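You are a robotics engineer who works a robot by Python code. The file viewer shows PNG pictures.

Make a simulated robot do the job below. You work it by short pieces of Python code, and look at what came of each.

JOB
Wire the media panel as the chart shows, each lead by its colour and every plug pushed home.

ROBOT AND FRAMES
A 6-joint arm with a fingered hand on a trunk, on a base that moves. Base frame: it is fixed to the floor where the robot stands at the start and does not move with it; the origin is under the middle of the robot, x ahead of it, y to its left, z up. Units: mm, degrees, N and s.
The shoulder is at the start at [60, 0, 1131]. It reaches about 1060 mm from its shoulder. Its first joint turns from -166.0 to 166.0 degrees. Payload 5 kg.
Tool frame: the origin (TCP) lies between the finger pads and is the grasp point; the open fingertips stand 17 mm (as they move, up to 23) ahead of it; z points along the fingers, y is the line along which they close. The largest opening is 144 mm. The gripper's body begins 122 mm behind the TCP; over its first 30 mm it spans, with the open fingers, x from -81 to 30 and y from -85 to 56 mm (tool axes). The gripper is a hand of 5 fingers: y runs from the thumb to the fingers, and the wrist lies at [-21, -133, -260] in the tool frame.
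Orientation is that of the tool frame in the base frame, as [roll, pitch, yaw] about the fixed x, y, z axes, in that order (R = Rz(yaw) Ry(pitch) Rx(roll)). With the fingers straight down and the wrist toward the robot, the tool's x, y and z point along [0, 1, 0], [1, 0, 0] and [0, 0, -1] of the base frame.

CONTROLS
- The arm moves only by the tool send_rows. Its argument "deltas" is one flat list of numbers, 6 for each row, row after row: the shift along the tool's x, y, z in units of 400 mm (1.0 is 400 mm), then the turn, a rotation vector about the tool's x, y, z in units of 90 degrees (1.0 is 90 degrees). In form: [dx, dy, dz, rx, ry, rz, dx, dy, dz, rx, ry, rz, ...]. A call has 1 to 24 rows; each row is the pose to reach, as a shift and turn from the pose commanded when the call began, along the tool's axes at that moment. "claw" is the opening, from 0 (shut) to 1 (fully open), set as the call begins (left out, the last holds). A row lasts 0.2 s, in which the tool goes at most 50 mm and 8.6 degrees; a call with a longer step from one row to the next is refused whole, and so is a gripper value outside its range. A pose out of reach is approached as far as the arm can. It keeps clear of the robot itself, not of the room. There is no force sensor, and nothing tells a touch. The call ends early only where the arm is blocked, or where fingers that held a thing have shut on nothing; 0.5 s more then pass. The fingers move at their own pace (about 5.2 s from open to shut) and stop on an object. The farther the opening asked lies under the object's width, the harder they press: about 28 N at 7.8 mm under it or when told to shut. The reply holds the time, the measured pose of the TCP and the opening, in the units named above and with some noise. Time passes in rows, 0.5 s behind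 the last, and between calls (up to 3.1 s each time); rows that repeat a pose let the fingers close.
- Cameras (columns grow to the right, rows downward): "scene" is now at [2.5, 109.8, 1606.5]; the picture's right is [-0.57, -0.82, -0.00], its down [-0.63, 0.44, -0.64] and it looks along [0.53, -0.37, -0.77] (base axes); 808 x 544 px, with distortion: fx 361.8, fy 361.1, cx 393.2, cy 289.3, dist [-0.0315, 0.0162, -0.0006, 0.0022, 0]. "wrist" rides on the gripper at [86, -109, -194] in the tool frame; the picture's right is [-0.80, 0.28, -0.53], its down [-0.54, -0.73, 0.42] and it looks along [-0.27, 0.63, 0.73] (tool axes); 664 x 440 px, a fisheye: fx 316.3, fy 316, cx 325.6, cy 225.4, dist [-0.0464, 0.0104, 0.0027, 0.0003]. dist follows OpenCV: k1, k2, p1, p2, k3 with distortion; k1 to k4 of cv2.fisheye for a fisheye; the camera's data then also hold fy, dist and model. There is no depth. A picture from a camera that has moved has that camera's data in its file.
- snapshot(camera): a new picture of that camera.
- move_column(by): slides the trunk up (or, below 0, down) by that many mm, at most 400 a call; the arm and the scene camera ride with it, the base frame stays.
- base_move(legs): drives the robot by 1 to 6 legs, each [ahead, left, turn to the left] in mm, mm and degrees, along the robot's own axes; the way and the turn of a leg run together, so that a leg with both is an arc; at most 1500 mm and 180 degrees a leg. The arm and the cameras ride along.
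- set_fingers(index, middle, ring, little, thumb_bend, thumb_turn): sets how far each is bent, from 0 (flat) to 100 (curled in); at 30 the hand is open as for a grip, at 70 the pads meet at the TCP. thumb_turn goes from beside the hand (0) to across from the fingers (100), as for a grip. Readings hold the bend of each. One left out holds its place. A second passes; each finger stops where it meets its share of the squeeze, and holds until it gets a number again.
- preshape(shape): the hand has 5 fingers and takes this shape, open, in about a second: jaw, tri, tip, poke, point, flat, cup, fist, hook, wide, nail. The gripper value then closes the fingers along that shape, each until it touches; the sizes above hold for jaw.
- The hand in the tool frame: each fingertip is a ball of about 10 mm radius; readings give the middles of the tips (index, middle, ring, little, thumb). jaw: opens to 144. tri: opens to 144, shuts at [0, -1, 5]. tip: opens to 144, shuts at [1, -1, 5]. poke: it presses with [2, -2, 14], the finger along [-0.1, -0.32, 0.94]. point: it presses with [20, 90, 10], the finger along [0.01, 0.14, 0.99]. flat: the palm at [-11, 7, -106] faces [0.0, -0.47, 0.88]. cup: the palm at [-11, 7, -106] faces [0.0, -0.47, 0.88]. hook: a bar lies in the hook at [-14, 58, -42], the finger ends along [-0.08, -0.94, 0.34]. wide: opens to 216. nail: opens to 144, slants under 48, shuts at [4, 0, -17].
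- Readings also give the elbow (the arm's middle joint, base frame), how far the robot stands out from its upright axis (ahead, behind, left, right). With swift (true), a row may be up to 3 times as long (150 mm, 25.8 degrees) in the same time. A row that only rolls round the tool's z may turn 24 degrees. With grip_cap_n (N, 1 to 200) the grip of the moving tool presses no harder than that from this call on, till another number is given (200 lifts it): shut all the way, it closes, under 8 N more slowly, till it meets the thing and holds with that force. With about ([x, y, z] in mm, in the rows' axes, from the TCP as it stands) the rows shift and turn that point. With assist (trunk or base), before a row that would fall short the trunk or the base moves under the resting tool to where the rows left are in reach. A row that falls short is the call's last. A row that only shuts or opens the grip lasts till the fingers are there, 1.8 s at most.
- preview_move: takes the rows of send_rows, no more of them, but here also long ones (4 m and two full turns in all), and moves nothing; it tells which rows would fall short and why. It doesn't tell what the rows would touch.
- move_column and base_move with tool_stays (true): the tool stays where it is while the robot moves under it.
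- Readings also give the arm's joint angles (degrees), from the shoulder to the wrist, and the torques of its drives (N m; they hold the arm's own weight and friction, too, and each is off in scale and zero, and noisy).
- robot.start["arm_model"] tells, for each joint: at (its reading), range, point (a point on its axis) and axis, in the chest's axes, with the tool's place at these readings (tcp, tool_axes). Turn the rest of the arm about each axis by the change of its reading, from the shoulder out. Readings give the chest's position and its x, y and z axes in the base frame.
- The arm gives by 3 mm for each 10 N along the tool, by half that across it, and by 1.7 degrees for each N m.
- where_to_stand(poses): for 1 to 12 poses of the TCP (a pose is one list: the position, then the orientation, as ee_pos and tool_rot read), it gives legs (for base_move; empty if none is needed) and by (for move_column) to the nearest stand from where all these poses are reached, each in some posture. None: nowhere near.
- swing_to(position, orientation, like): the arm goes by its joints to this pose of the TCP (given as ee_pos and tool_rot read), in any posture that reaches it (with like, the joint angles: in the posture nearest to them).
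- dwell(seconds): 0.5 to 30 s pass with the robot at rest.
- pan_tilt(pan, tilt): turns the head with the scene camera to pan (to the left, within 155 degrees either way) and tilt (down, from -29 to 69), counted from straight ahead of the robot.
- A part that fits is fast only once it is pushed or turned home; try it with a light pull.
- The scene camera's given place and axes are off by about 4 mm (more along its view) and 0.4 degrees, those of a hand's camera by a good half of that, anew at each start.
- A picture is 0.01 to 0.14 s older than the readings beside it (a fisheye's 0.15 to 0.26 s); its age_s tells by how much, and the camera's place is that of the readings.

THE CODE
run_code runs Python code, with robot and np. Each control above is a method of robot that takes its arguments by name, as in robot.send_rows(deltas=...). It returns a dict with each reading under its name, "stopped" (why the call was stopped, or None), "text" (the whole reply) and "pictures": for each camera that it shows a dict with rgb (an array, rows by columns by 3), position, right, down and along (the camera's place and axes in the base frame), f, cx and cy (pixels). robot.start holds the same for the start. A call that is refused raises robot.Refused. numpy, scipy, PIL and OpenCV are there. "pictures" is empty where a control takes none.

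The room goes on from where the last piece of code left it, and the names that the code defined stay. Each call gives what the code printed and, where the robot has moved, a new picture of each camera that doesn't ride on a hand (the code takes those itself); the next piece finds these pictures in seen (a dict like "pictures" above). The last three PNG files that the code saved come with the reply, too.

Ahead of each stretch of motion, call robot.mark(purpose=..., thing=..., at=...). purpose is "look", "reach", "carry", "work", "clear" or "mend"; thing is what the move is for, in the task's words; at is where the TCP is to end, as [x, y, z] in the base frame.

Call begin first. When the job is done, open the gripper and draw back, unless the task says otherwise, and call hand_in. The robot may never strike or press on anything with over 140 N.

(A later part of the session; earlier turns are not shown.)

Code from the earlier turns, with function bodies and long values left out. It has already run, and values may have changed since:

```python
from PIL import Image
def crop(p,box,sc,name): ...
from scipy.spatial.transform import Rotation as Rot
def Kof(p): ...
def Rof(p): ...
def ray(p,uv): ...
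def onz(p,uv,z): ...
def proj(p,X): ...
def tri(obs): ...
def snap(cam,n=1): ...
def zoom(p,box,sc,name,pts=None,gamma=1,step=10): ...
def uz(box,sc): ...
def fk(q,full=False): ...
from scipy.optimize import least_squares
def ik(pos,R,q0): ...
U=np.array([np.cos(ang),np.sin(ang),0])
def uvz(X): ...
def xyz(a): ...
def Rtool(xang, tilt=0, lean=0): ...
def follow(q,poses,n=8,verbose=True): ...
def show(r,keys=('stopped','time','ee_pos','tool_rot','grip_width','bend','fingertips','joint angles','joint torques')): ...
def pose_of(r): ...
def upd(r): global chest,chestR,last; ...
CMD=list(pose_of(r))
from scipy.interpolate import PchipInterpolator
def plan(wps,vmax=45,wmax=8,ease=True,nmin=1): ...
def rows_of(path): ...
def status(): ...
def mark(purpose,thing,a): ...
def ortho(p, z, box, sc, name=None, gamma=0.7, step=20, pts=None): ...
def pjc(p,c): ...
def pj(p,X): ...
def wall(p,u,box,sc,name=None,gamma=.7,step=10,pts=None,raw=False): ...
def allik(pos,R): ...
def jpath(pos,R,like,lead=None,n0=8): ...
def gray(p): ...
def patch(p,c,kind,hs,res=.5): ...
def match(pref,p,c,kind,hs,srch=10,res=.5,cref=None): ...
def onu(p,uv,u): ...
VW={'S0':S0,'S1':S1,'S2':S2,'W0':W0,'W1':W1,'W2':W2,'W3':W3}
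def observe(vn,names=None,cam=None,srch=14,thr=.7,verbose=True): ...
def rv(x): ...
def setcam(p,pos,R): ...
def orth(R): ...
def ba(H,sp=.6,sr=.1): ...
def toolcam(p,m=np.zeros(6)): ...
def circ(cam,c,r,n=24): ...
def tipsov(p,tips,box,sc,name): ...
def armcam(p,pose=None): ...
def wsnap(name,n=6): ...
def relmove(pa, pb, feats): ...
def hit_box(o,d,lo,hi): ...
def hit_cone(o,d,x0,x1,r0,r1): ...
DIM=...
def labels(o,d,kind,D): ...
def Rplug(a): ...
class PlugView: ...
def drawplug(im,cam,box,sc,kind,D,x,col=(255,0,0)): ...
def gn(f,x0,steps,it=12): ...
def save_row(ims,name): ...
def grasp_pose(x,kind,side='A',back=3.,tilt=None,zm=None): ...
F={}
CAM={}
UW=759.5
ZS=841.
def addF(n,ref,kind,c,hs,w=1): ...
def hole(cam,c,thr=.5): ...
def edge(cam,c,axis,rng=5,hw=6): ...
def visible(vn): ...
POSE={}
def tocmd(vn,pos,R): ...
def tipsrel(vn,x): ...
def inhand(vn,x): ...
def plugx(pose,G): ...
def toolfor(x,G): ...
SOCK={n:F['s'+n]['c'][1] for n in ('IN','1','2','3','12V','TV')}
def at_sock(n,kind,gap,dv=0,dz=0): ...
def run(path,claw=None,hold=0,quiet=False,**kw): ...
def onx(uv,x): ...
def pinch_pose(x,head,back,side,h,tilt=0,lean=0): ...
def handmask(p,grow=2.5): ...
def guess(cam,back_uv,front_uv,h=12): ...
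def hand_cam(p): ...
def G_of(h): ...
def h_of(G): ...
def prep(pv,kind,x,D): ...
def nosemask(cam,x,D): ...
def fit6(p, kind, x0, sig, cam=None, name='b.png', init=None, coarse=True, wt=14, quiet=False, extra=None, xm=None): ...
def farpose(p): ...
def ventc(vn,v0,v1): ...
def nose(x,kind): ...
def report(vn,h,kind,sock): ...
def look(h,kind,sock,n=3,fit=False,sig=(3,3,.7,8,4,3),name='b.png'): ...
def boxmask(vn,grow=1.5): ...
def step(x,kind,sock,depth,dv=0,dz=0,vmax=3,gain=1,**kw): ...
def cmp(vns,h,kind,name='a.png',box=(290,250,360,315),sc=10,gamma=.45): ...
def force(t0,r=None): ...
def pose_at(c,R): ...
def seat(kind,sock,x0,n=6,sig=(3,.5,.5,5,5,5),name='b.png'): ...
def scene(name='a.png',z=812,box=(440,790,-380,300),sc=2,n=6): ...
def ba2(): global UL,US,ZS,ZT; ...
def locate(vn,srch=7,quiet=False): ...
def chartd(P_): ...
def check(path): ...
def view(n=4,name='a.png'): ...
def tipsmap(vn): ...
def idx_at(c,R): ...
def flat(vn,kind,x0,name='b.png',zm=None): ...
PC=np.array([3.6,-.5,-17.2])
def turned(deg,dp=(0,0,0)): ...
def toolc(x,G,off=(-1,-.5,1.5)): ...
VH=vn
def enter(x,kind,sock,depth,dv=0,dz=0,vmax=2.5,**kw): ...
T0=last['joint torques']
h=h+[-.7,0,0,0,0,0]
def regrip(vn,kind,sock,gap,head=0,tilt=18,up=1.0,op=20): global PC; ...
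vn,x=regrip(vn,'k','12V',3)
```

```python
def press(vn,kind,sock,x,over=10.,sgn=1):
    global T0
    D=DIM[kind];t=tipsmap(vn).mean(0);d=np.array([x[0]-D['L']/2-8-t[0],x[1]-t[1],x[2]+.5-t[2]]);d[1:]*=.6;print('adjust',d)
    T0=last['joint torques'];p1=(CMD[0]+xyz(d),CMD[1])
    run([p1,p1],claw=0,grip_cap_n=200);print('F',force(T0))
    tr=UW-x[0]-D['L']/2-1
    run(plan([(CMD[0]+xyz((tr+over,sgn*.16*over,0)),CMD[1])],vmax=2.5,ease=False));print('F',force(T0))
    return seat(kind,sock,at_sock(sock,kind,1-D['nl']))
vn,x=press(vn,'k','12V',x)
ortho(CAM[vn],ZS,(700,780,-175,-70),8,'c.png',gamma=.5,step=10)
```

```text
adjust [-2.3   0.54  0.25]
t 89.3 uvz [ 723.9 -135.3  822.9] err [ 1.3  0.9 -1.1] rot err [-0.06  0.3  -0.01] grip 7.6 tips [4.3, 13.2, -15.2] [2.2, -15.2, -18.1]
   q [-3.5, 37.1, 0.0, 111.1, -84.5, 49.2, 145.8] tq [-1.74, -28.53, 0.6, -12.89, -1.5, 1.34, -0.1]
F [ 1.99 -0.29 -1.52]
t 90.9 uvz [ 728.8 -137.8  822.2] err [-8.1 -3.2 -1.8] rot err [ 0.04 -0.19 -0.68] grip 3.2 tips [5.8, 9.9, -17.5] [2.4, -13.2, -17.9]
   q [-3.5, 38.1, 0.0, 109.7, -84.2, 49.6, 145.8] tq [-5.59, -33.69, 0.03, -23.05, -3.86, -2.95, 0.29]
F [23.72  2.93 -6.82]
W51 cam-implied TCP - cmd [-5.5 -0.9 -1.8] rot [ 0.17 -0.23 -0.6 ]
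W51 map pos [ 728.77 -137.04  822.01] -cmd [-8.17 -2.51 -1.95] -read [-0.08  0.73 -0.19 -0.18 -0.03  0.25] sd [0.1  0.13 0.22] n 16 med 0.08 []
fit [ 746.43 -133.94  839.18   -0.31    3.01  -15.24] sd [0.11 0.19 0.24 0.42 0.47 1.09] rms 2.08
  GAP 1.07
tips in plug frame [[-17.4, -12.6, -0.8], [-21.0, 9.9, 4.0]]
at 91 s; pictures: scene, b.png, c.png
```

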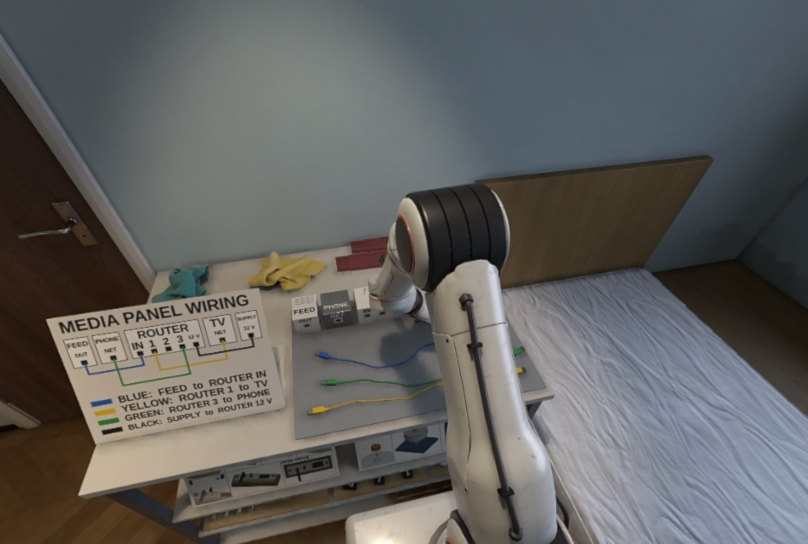

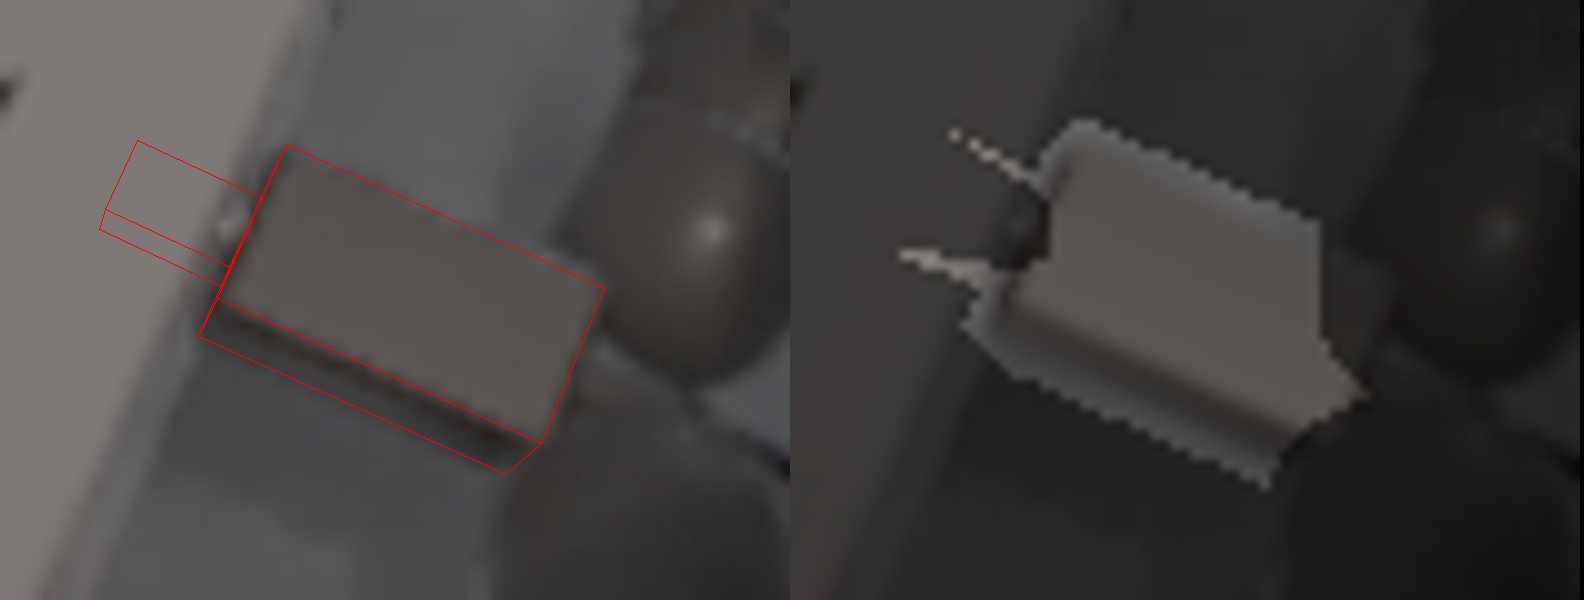

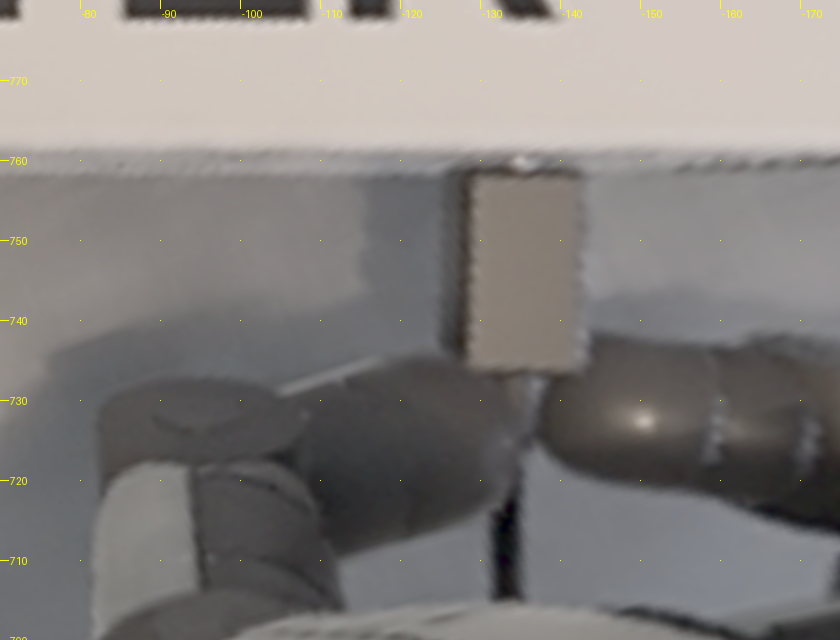

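```python
def pull_release(kind,sock,thing,over=10.,sgn=1,pull=2.5,rise=32):
    mark('work',thing,CMD[0]-(over+pull)*U)
    run(plan([(CMD[0]+xyz((-over-pull,-sgn*.16*over,0)),CMD[1])],vmax=4.5,ease=False));print('F',force(T0))
    vn,x=seat(kind,sock,at_sock(sock,kind,1-DIM[kind]['nl']),sig=(3,.5,.5,5,5,15 if kind=='k' else 4))
    if UW-x[0]-DIM[kind]['L']/2>GAPOK[kind]: print('NOT HOME');return vn,x,False
    mark('clear',thing,CMD[0]+[0,0,rise]);p0=(CMD[0]+1.5*U,CMD[1])
    run([p0]*3+plan([(CMD[0]+[0,0,rise]-4*U,CMD[1])],vmax=11,ease=False),claw=23/144);return vn,x,True
GAPOK={'k':1.6,'rj':1.6}
vn,x,ok=pull_release('k','12V','black plug in ROUTER 12 V')
if ok:
    PC=np.array([3.6,-.5,-17.2]);g,Rg=pose_at((670,-250,905),Rtool(-55,3,2.5))
    path=plan([pose_at((715,-160,895),Rtool(-10,15,2)),(g,Rg)],vmax=30)
    if check(path)<1:
        mark('reach','blue plug',g);run(path);vn=view();SC=scene('c.png');ortho(CAM[vn],812,(440,790,-380,0),3,'b.png',gamma=.55)
```

```text
t 91.8 uvz [ 726.5 -136.   822.1] err [ 2.1  0.1 -1.9] rot err [ 0.04 -0.19 -0.28] grip 2.3 tips [5.9, 8.9, -17.4] [3.6, -13.3, -18.0]
   q [-3.5, 37.4, 0.0, 110.8, -84.9, 49.2, 146.5] tq [-2.63, -28.55, 0.33, -11.92, -1.17, 0.99, -0.31]
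F [ 0.39  1.84 -1.72]
W52 cam-implied TCP - cmd [ 3.   1.6 -1.5] rot [ 0.13 -0.1  -0.06]
W52 map pos [ 726.94 -136.04  822.15] -cmd [ 2.5   0.09 -1.8 ] -read [ 0.39 -0.01  0.05 -0.14 -0.18  0.17] sd [0.1  0.1  0.19] n 16 med 0.06 []
fit [ 746.45 -134.55  839.68    0.25    3.98  -24.12] sd [0.13 0.21 0.34 0.57 0.57 1.44] rms 1.74
  GAP 1.05
tips in plug frame [[-19.2, -9.8, -1.7], [-21.7, 10.7, 6.7]]
t 93.6 uvz [ 721.  -135.4  855.9] err [ 0.6  0.7 -0.1] rot err [-0.05 -0.1  -0.01] grip 23.8 tips [3.5, 22.2, -16.4] [3.2, -23.1, -17.7]
   q [-3.6, 32.9, 0.0, 112.4, -82.2, 50.4, 141.9] tq [-1.48, -28.32, 0.01, -12.54, -1.48, 1.26, -0.14]
rows 9 end q [ 10.  47.   0.  78. -60. 102. 115.] err 0.0 max dq 7.0 min |q6| 53 chart clearance arm/cam/hand [239. 280. 344.]
t 95.8 uvz [ 669.3 -246.8  887.8] err [1.9 1.7 0.1] rot err [-0.   -0.    0.07] grip 23.8 tips [3.5, 22.2, -16.4] [3.2, -23.1, -17.7]
   q [9.8, 47.2, 0.0, 77.6, -60.3, 101.7, 115.0] tq [-1.27, -33.3, 0.08, -13.79, -1.73, 0.99, -0.09]
W53 cam-implied TCP - cmd [ 2.8 -0.1 -2. ] rot [-0.05 -0.1   0.34]
W53 map pos [ 670.25 -245.81  886.46] -cmd [ 2.83  2.7  -1.21] -read [ 0.95  1.01 -1.34  0.02 -0.29  1.2 ] sd [0.11 0.14 0.75] n 8 med 0.08 []
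at 96 s; pictures: scene, a.png, c.png, b.png
```

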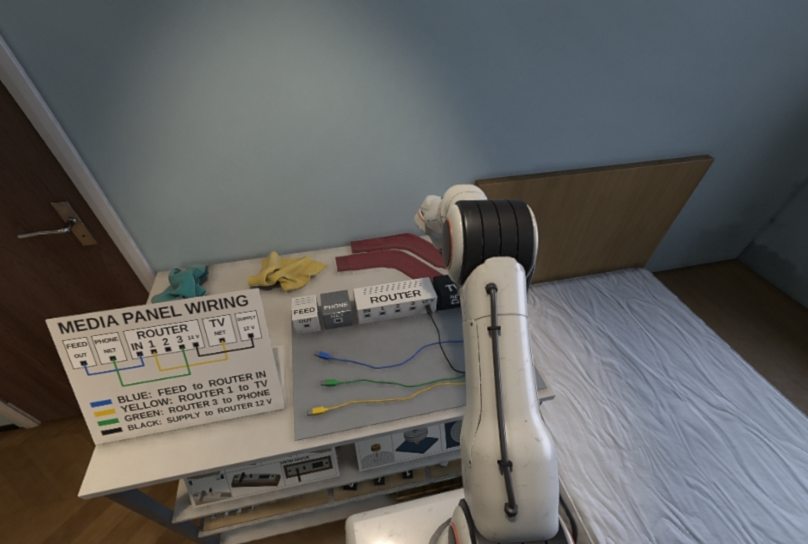

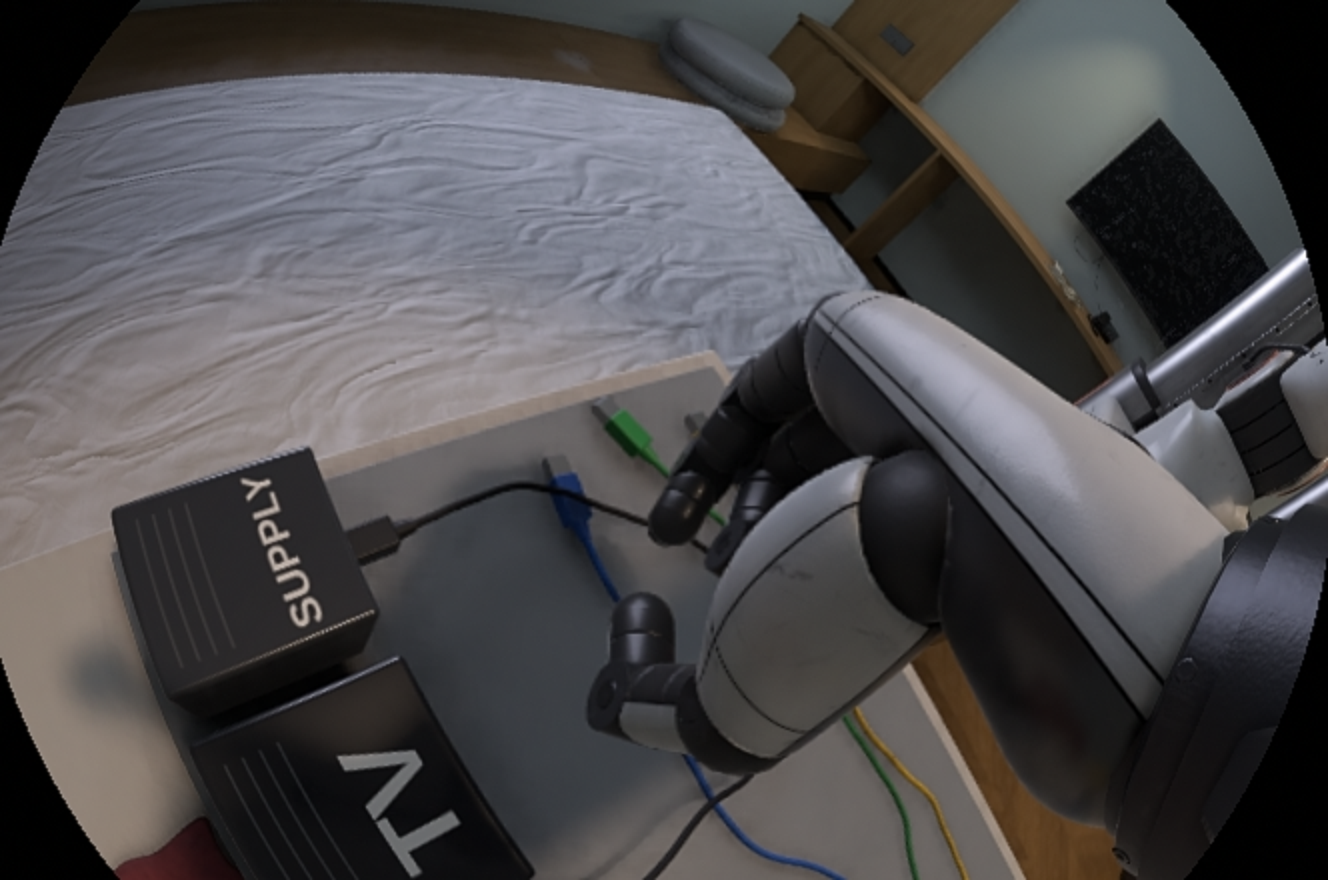

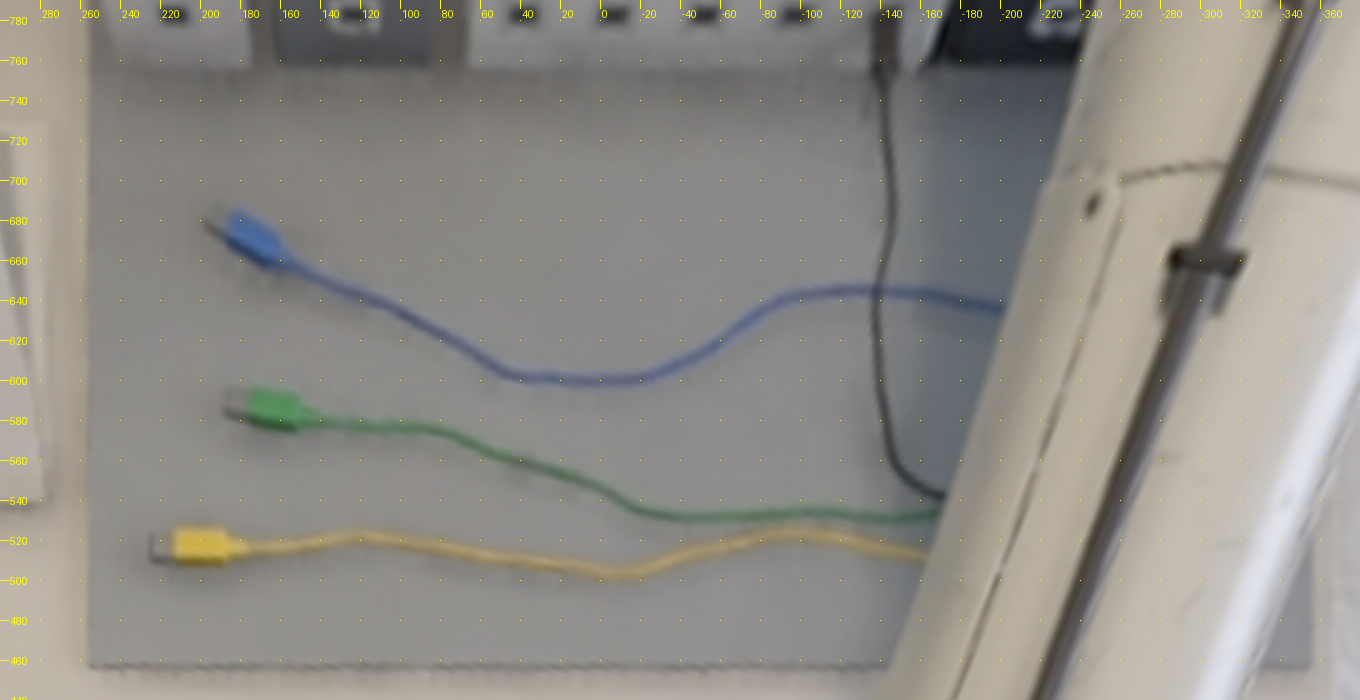

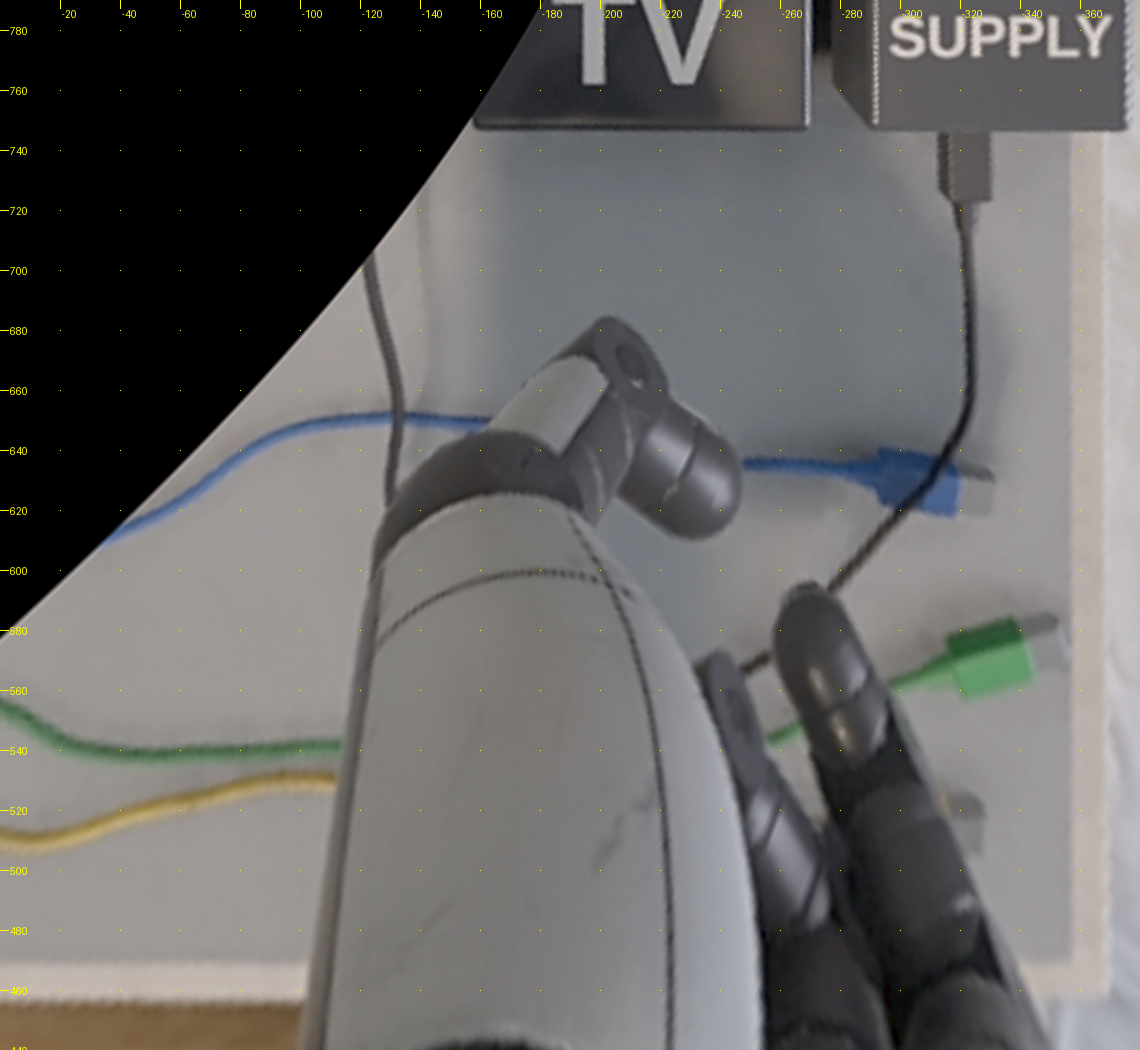

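```python
import inspect
c=scene('a.png')
vn=view(6,'b.png')
Image.fromarray(snap('scene',4)['rgb'].astype(np.uint8)).resize((1616,1088),Image.BICUBIC).save('c.png')
```

```text
W54 cam-implied TCP - cmd [ 2.8 -0.1 -2. ] rot [-0.05 -0.1   0.34]
W54 map pos [ 670.25 -245.81  886.41] -cmd [ 2.82  2.7  -1.26] -read [ 0.95  1.01 -1.39  0.03 -0.32  1.2 ] sd [0.12 0.14 0.81] n 8 med 0.08 []
at 96 s; pictures: a.png, b.png, c.png
```

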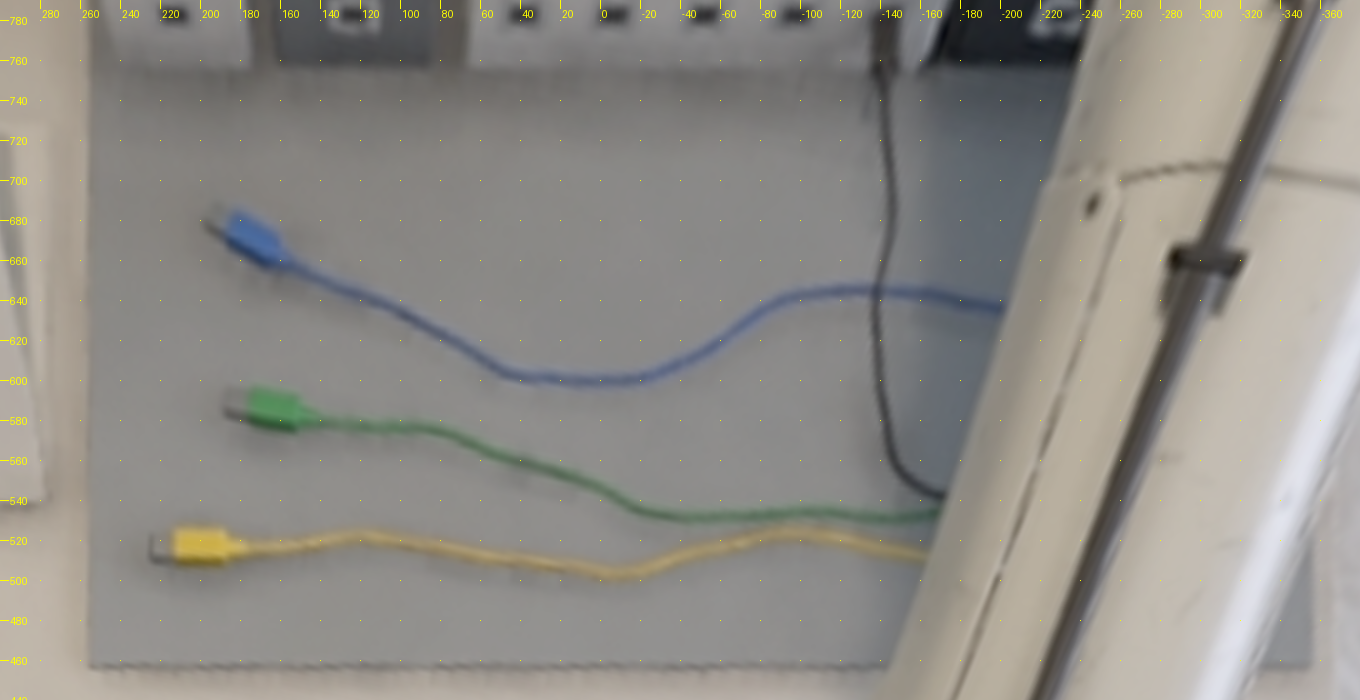

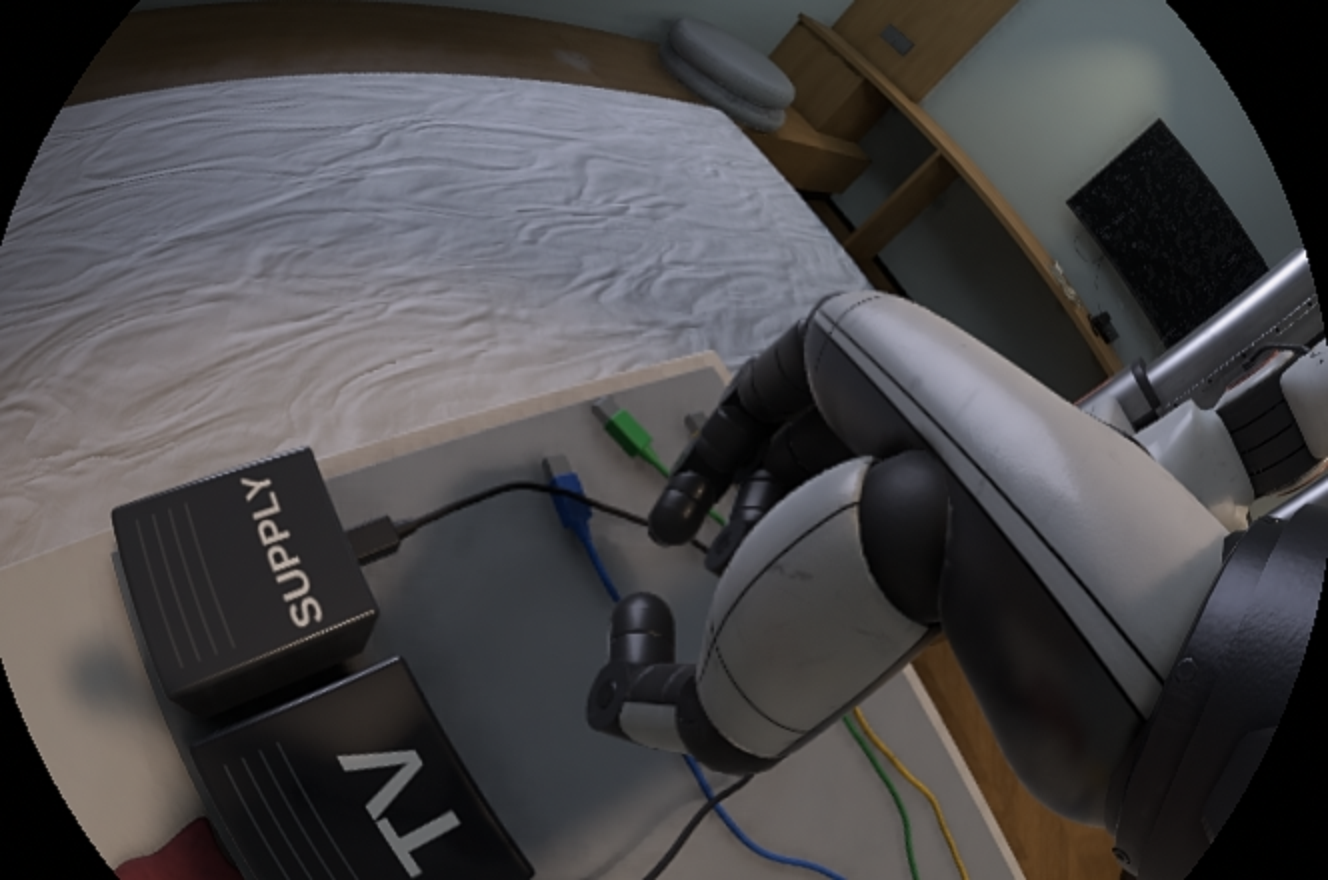

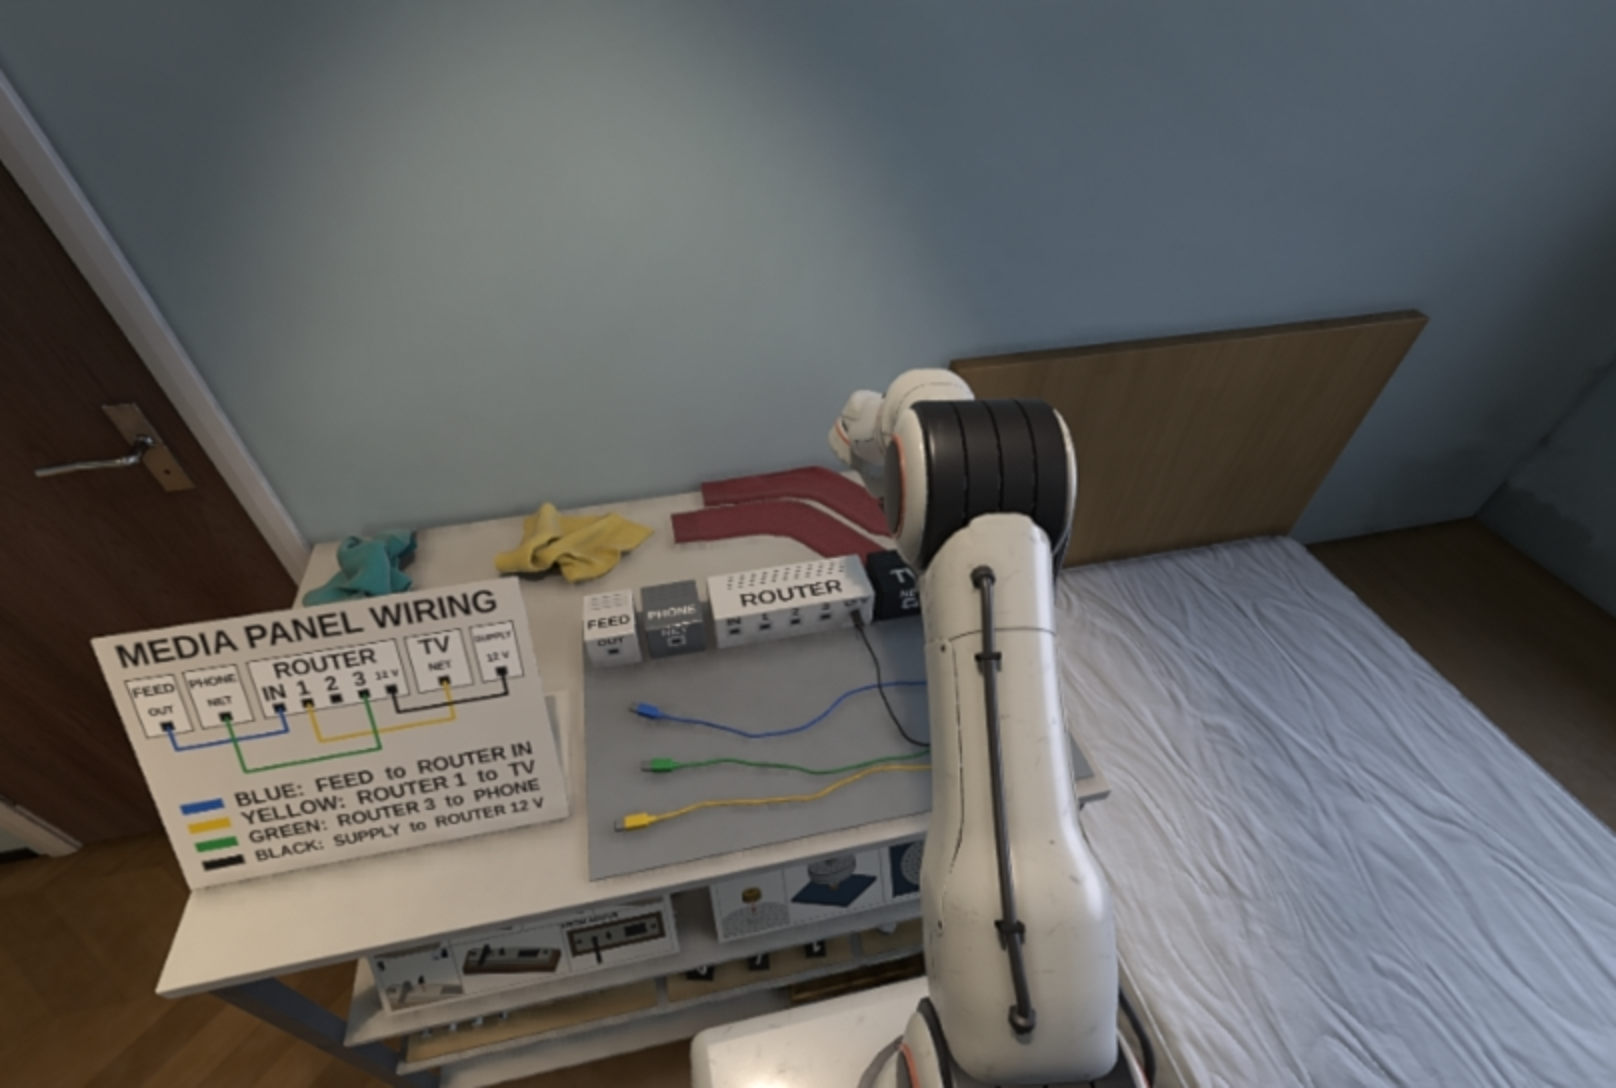

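```python
print([ (j['range']) for j in robot.start['arm_model']['joints']] if 'joints' in robot.start['arm_model'] else robot.start['arm_model'])
for nm,c,h,t in [('bL',(669,167,816),240,-15),('bL',(669,167,816),240,0),('FEED',(740,208,843),180,-15),('FEED',(740,208,843),180,-25),('top',(700,190,1090),240,-15),('top',(700,190,1090),210,-15),('gL',(584,157,816),265,-15),('PHONE',(740,122,843),180,-15),('bR B',(650,-100,816),90,-15),('IN B',(740,40,843),180,-15),('bR A',(650,-100,816),-90,0),('yL A',(517,196,816),90,0)]:
    print(nm,h,t,allik(*pose_at(c,Rtool(h,t,2.5))))
print({n:np.round(F[n]['c'],1).tolist() for n in F})
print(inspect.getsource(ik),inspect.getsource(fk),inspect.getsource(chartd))
```

```text
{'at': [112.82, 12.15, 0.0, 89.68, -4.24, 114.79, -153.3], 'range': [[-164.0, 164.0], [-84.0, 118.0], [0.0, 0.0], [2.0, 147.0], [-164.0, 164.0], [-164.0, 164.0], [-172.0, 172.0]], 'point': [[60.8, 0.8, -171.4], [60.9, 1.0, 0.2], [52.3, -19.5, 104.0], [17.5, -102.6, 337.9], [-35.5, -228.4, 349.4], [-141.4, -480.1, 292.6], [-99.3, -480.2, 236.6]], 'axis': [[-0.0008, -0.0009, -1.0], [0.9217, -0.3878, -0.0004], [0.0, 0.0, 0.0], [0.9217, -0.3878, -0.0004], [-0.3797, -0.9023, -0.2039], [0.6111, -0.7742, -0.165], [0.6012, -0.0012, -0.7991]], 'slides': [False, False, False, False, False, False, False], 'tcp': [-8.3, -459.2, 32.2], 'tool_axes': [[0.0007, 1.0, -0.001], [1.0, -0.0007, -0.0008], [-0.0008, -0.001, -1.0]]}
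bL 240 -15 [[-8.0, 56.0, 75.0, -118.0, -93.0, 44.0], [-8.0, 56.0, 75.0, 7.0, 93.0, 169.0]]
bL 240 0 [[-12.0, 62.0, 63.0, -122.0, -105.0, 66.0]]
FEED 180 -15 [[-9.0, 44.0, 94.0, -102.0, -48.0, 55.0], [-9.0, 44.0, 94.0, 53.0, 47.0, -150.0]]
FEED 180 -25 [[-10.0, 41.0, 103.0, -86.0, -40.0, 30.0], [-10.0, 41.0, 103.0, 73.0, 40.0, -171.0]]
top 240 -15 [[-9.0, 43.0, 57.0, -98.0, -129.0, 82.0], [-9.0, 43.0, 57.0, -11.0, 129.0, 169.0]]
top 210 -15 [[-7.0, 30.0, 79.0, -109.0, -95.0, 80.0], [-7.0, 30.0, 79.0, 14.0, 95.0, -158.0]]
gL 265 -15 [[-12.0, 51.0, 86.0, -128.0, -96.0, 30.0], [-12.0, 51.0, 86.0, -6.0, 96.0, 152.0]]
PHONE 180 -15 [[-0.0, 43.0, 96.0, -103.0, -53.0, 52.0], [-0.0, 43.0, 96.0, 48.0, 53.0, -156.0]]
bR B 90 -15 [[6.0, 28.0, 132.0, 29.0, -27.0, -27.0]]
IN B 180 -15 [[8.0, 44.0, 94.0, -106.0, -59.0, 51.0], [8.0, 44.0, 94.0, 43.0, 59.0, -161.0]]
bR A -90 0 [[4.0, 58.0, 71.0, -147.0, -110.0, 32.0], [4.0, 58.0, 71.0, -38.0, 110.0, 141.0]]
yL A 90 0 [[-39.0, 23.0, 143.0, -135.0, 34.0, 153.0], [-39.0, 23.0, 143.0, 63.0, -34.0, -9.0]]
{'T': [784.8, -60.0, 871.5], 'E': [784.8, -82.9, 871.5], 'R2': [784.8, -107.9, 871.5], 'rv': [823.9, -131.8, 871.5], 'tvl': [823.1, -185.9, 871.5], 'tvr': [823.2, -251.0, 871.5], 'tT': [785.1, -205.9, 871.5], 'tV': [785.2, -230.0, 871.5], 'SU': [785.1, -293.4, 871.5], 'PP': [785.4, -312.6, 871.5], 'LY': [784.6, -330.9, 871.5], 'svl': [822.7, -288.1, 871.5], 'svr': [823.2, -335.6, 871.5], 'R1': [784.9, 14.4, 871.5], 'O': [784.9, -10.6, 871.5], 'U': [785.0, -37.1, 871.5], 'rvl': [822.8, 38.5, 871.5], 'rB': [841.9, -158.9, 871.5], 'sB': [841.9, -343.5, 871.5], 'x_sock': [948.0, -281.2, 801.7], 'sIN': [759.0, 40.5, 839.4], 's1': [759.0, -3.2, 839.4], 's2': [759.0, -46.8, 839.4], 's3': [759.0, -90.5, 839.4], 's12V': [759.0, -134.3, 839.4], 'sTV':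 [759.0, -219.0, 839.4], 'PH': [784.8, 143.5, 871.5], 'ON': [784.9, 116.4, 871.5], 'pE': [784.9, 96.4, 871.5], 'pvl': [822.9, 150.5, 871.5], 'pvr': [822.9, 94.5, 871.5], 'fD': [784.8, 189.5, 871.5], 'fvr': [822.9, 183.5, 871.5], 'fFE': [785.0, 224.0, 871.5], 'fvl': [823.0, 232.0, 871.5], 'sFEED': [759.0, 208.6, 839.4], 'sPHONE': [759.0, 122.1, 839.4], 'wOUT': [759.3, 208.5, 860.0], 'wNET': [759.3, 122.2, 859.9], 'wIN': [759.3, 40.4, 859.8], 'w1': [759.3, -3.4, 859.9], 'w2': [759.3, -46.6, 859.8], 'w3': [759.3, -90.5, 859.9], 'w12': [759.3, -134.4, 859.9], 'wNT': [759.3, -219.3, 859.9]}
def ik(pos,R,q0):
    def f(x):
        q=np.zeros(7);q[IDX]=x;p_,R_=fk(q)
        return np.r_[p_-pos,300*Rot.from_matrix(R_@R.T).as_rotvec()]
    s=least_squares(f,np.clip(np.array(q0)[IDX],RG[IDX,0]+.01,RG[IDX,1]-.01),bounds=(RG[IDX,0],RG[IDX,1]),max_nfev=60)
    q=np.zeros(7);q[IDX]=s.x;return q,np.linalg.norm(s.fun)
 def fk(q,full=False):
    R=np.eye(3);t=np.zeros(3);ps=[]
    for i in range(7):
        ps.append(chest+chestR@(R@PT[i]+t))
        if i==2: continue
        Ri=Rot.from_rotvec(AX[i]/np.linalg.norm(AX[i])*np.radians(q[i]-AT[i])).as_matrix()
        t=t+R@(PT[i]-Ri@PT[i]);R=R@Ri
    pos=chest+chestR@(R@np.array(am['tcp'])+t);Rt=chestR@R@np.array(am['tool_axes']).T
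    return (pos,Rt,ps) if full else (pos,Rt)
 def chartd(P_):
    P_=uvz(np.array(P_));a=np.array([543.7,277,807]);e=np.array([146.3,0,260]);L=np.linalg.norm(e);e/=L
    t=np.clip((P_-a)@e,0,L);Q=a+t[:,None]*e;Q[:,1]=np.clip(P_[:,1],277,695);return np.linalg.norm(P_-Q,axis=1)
at 96 s; pictures: none, as the robot has not moved
```

```python
q0=np.array(last['joint angles']);pE,RE=pose_at((668,165,850),Rtool(240,-15,2.5));q1,e=ik(pE,RE,[-8,56,0,75,-118,-93,44]);print(q1,e)
Rp=None;tot=0
for t in np.linspace(0,1,13):
    q=q0+(q1-q0)*t;p_,R_,ps=fk(q,True)
    if Rp is not None: tot+=np.degrees(Rot.from_matrix(R_@Rp.T).magnitude())
    Rp=R_;print(round(t,2),q.round(0)[4:],uvz(p_).round(0),'z',uvz(R_[:,2]).round(2),'x',uvz(R_[:,0]).round(2),round(tot))
print(uvz(ps[1]),uvz(ps[3]),uvz(ps[5]))
for c in [(650,-230,900),(650,-100,920),(650,0,920),(700,-100,930),(600,-100,930)]:
    for h in (60,75,90,105,120):
        print(c,h,allik(*pose_at(c,Rtool(h,0,0))))
```

```text
[  -7.48   52.45    0.     76.69 -117.12  -95.46   46.49] 3.4036451783744213e-13
0.0 [-60. 102. 115.] [ 670. -246.  886.] z [-0.   -0.07 -1.  ] x [ 0.58 -0.81  0.05] 0
0.08 [-65.  85. 109.] [ 739. -266.  883.] z [ 0.08 -0.09 -0.99] x [ 0.85 -0.51  0.11] 24
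0.17 [-70.  69. 104.] [ 811. -261.  887.] z [ 0.13 -0.1  -0.99] x [ 0.98 -0.12  0.14] 48
0.25 [-75.  52.  98.] [ 877. -232.  893.] z [ 0.17 -0.1  -0.98] x [0.94 0.3  0.13] 73
0.33 [-79.  36.  92.] [ 930. -181.  898.] z [ 0.2  -0.1  -0.97] x [0.74 0.67 0.08] 97
0.42 [-84.  20.  86.] [ 965. -114.  899.] z [ 0.23 -0.11 -0.97] x [ 0.4   0.92 -0.01] 122
0.5 [-89.   3.  81.] [976. -40. 896.] z [ 0.27 -0.11 -0.96] x [-0.01  0.99 -0.12] 147
0.58 [-93. -13.  75.] [964.  35. 888.] z [ 0.31 -0.09 -0.95] x [-0.41  0.88 -0.22] 172
0.67 [-98. -30.  69.] [929. 101. 876.] z [ 0.34 -0.05 -0.94] x [-0.73  0.61 -0.3 ] 196
0.75 [-103.  -46.   64.] [876. 151. 861.] z [ 0.35  0.02 -0.94] x [-0.91  0.23 -0.33] 221
0.83 [-108.  -63.   58.] [811. 182. 847.] z [ 0.32  0.11 -0.94] x [-0.93 -0.18 -0.33] 246
0.92 [-112.  -79.   52.] [740. 189. 837.] z [ 0.23  0.19 -0.95] x [-0.77 -0.56 -0.3 ] 270
1.0 [-117.  -95.   46.] [671. 172. 834.] z [ 0.09  0.25 -0.96] x [-0.49 -0.83 -0.26] 294
[ 131.22  -25.17 1130.81] [ 433.3    14.95 1314.63] [ 772.6    59.75 1085.18]
(650, -230, 900) 60 [[22.0, 19.0, 125.0, -103.0, 5.0, 107.0], [22.0, 19.0, 125.0, 80.0, -5.0, -71.0]]
(650, -230, 900) 75 [[27.0, 20.0, 124.0, -87.0, -8.0, 82.0], [27.0, 20.0, 124.0, 89.0, 8.0, -103.0]]
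(650, -230, 900) 90 [[31.0, 22.0, 121.0, -98.0, -21.0, 85.0], [31.0, 22.0, 121.0, 71.0, 21.0, -106.0]]
(650, -230, 900) 105 [[34.0, 25.0, 115.0, -105.0, -34.0, 84.0], [34.0, 25.0, 115.0, 57.0, 34.0, -114.0]]
(650, -230, 900) 120 [[35.0, 29.0, 109.0, -110.0, -47.0, 82.0], [35.0, 29.0, 109.0, 45.0, 47.0, -122.0]]
(650, -100, 920) 60 [[4.0, 12.0, 131.0, -84.0, 18.0, 96.0], [4.0, 12.0, 131.0, 104.0, -18.0, -75.0]]
(650, -100, 920) 75 [[10.0, 12.0, 131.0, -93.0, 4.0, 96.0], [10.0, 12.0, 131.0, 89.0, -4.0, -82.0]]
(650, -100, 920) 90 [[15.0, 13.0, 129.0, -95.0, -10.0, 88.0], [15.0, 13.0, 129.0, 80.0, 10.0, -97.0]]
(650, -100, 920) 105 [[19.0, 16.0, 126.0, -101.0, -24.0, 86.0], [19.0, 16.0, 126.0, 67.0, 24.0, -106.0]]
(650, -100, 920) 120 [[21.0, 19.0, 121.0, -106.0, -37.0, 84.0], [21.0, 19.0, 121.0, 55.0, 37.0, -115.0]]
(650, 0, 920) 60 [[-10.0, 13.0, 130.0, -80.0, 28.0, 99.0], [-10.0, 13.0, 130.0, 114.0, -28.0, -67.0]]
(650, 0, 920) 75 [[-5.0, 12.0, 132.0, -87.0, 14.0, 97.0], [-5.0, 12.0, 132.0, 100.0, -14.0, -76.0]]
(650, 0, 920) 90 [[-0.0, 12.0, 132.0, -164.0, 0.0, 164.0], [0.0, 12.0, 132.0, -1.0, -1.0, 2.0], [0.0, 12.0, 132.0, 164.0, 0.0, -164.0]]
(650, 0, 920) 105 [[5.0, 13.0, 130.0, -95.0, -14.0, 86.0], [5.0, 13.0, 130.0, 78.0, 14.0, -100.0]]
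(650, 0, 920) 120 [[9.0, 16.0, 126.0, -102.0, -27.0, 85.0], [9.0, 16.0, 126.0, 64.0, 27.0, -109.0]]
(700, -100, 930) 60 [[4.0, 17.0, 121.0, -71.0, 19.0, 82.0], [4.0, 17.0, 121.0, 119.0, -19.0, -89.0]]
(700, -100, 930) 75 [[9.0, 17.0, 122.0, -45.0, 6.0, 47.0], [9.0, 17.0, 122.0, 138.0, -7.0, -129.0]]
(700, -100, 930) 90 [[13.0, 18.0, 121.0, -120.0, -11.0, 116.0], [13.0, 18.0, 121.0, 54.0, 11.0, -70.0]]
(700, -100, 930) 105 [[17.0, 20.0, 117.0, -111.0, -24.0, 99.0], [17.0, 20.0, 117.0, 57.0, 24.0, -93.0]]
(700, -100, 930) 120 [[19.0, 24.0, 112.0, -112.0, -38.0, 93.0], [19.0, 24.0, 112.0, 49.0, 38.0, -107.0]]
(600, -100, 930) 60 [[5.0, 5.0, 139.0, -87.0, 17.0, 98.0], [5.0, 5.0, 139.0, 102.0, -17.0, -73.0]]
(600, -100, 930) 75 [[11.0, 4.0, 139.0, -105.0, 3.0, 107.0], [11.0, 4.0, 139.0, 76.0, -3.0, -71.0]]
(600, -100, 930) 90 [[17.0, 6.0, 138.0, -92.0, -12.0, 84.0], [17.0, 6.0, 138.0, 83.0, 11.0, -102.0]]
(600, -100, 930) 105 [[21.0, 8.0, 134.0, -99.0, -25.0, 83.0], [21.0, 8.0, 134.0, 68.0, 25.0, -110.0]]
(600, -100, 930) 120 [[24.0, 12.0, 129.0, -105.0, -38.0, 81.0], [24.0, 12.0, 129.0, 56.0, 38.0, -119.0]]
at 96 s; pictures: none, as the robot has not moved
```

```python
def wpath(cs,R1,like,ts=None,vmax=45,wmax=8.3,q0=None):
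    # wrist joints linear, pinch along cs (uvz); returns rows
    if q0 is None: q0,_=ik(CMD[0],CMD[1],last['joint angles'])
    q1,e=ik(*pose_at(cs[-1],R1),like);assert e<1
    c0=uvz(CMD[0]+CMD[1]@PC);C=np.r_[[c0],cs];ts=np.linspace(0,1,len(C)) if ts is None else np.r_[0,ts]
    f=PchipInterpolator(ts,C);q=q0.copy();P=[];T=np.linspace(0,1,121)
    def at(t,q):
        qq=q0+(q1-q0)*t
        def r(y):
            qq[[0,1,3]]=y;p_,R_=fk(qq);return p_+R_@PC-xyz(f(t))
        s=least_squares(r,q[[0,1,3]]);qq[[0,1,3]]=s.x;return qq
    Q=[]
    for t in T: q=at(t,q);Q.append(q);P.append(fk(q))
    s=np.r_[0,np.cumsum([max(np.linalg.norm(a[0]-b[0])/vmax,np.degrees(Rot.from_matrix(a[1].T@b[1]).magnitude())/wmax) for a,b in zip(P[:-1],P[1:])])]
    n=int(np.ceil(s[-1]+1.6));v=np.minimum(1,np.minimum(np.arange(1,n+1),np.arange(n,0,-1))/2.5);tt=np.interp(np.cumsum(v)/v.sum()*s[-1],s,T)
    QQ=[at(t,Q[int(t*120)]) for t in tt];return [fk(q) for q in QQ],QQ
path,QQ=wpath([(665,-60,912),(667,140,890),(668,166,845)],Rtool(240,-20,2.5),[-8,56,0,75,-118,-93,44],ts=[.45,.85,1])
print(check(path))
for (p_,R_),q in list(zip(path,QQ))[::2]: print(uvz(p_+R_@PC).round(0),uvz(R_[:,2]).round(2),q.round(0))
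r=robot.preview_move(deltas=rows_of(path[:24]));print(r['text'][:600])
```

```text
rows 38 end q [  -6.   52.    0.   80. -115.  -92.   39.] err 0.0 max dq 5.9 min |q6| 1 chart clearance arm/cam/hand [146. 198.  50.]
1.3205649982251173e-11
[ 670. -246.  905.] [-0.01 -0.07 -1.  ] [  9.  46.   0.  80. -61. 100. 114.]
[ 669. -230.  907.] [-0.02 -0.07 -1.  ] [  6.  42.   0.  87. -63.  92. 111.]
[ 668. -210.  909.] [-0.04 -0.07 -1.  ] [  4.  37.   0.  96. -66.  82. 107.]
[ 667. -190.  910.] [-0.06 -0.07 -1.  ] [  1.  32.   0. 103. -69.  72. 103.]
[ 667. -168.  911.] [-0.07 -0.08 -0.99] [ -0.  28.   0. 110. -72.  62.  99.]
[ 666. -144.  911.] [-0.08 -0.09 -0.99] [ -1.  23.   0. 116. -75.  51.  95.]
[ 666. -120.  912.] [-0.08 -0.1  -0.99] [ -1.  20.   0. 121. -78.  40.  91.]
[665. -93. 912.] [-0.07 -0.12 -0.99] [ -1.  17.   0. 125. -81.  29.  86.]
[665. -66. 912.] [-0.05 -0.13 -0.99] [  0.  15.   0. 128. -84.  17.  82.]
[665. -36. 912.] [-0.01 -0.14 -0.99] [  1.  15.   0. 128. -87.   5.  77.]
[665.  -4. 910.] [ 0.03 -0.14 -0.99] [  1.  15.   0. 128. -91.  -6.  73.]
[666.  30. 908.] [ 0.08 -0.13 -0.99] [  1.  17.   0. 126. -94. -17.  68.]
[666.  63. 905.] [ 0.13 -0.09 -0.99] [  1.  20.   0. 122. -97. -28.  64.]
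[666.  92. 901.] [ 0.18 -0.05 -0.98] [   1.   24.    0.  118. -100.  -39.   60.]
[667. 117. 897.] [ 0.21  0.02 -0.98] [  -0.   28.    0.  112. -103.  -50.   56.]
[667. 136. 892.] [ 0.23  0.09 -0.97] [  -1.   33.    0.  106. -106.  -60.   52.]
[667. 149. 883.] [ 0.23  0.17 -0.96] [  -2.   38.    0.   98. -109.  -71.   48.]
[668. 159. 866.] [ 0.2   0.25 -0.95] [  -4.   44.    0.   90. -112.  -81.   43.]
[668. 165. 849.] [ 0.15  0.31 -0.94] [  -6.   50.    0.   82. -114.  -90.   40.]
would fall short: row 24 (row 24: joint 4 at its end (1 is at the shoulder); short by 12.0 mm and 226.0 degrees; another posture of the arm reaches the last pose; with assist the robot looks for a place from which the rows are in reach)
fingertips at the last pose, as now bent (base frame): [[667.0, -165.0, 904.0], [644.0, -183.0, 957.0], [649.0, -205.0, 973.0], [653.0, -218.0, 984.0], [625.0, -183.0, 905.0]]
at 96 s; pictures: scene
```

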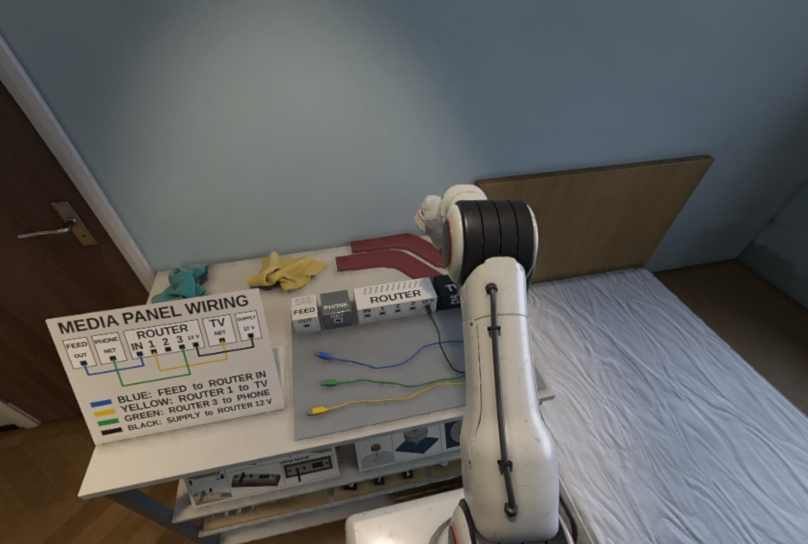

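```python
r=robot.preview_move(deltas=rows_of(path[:22]));print(r['text'][:300])
if 'would fall short' not in r['text']:
    mark('reach','blue lead, left plug',pose_at((668,166,816),Rtool(240,-20,2.5))[0])
    r=run(path[:22],claw=23/144)
    print(QQ[21].round(0))
    if not r['stopped'] and abs(np.array(last['joint angles'])-QQ[21]).max()<15:
        run(path[22:])
        vn=view(6,'a.png');c=scene('c.png')
```

```text
every row is in reach
fingertips at the last pose, as now bent (base frame): [[657.0, -203.0, 907.0], [631.0, -214.0, 960.0], [630.0, -236.0, 975.0], [630.0, -250.0, 987.0], [612.0, -209.0, 908.0]]
t 100.6 uvz [669.4  10.5 890.1] err [ 1.   2.6 -2.7] rot err [-0.46  0.11  0.07] grip 23.8 tips [3.5, 22.2, -16.4] [3.2, -23.1, -17.7]
   q [0.9, 16.5, 0.0, 126.5, -94.1, -11.2, 72.0] tq [-0.96, -23.25, 0.21, -15.56, 0.31, -0.03, -0.1]
[  2.  16.   0. 127. -92. -12.  70.]
t 104.3 uvz [672.6 175.1 830.1] err [ 1.   0.5 -0. ] rot err [-0.01 -0.06  0.09] grip 23.8 tips [3.5, 22.2, -16.4] [3.2, -23.1, -17.7]
   q [-6.2, 51.8, 0.0, 79.5, -114.9, -92.7, 39.4] tq [-1.28, -34.57, 0.02, -13.13, 1.36, -0.64, -0.03]
W55 cam-implied TCP - cmd [1.6 1.3 0.6] rot [ 0.05 -0.24  0.39]
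W55 map pos [673.21 173.47 830.1 ] -cmd [ 1.57 -1.12 -0.01] -read [ 0.59 -1.67 -0.    0.2  -0.08  0.38] sd [0.26 0.6  0.56] n 3 med 0.02 []
at 104 s; pictures: scene, a.png, c.png
```

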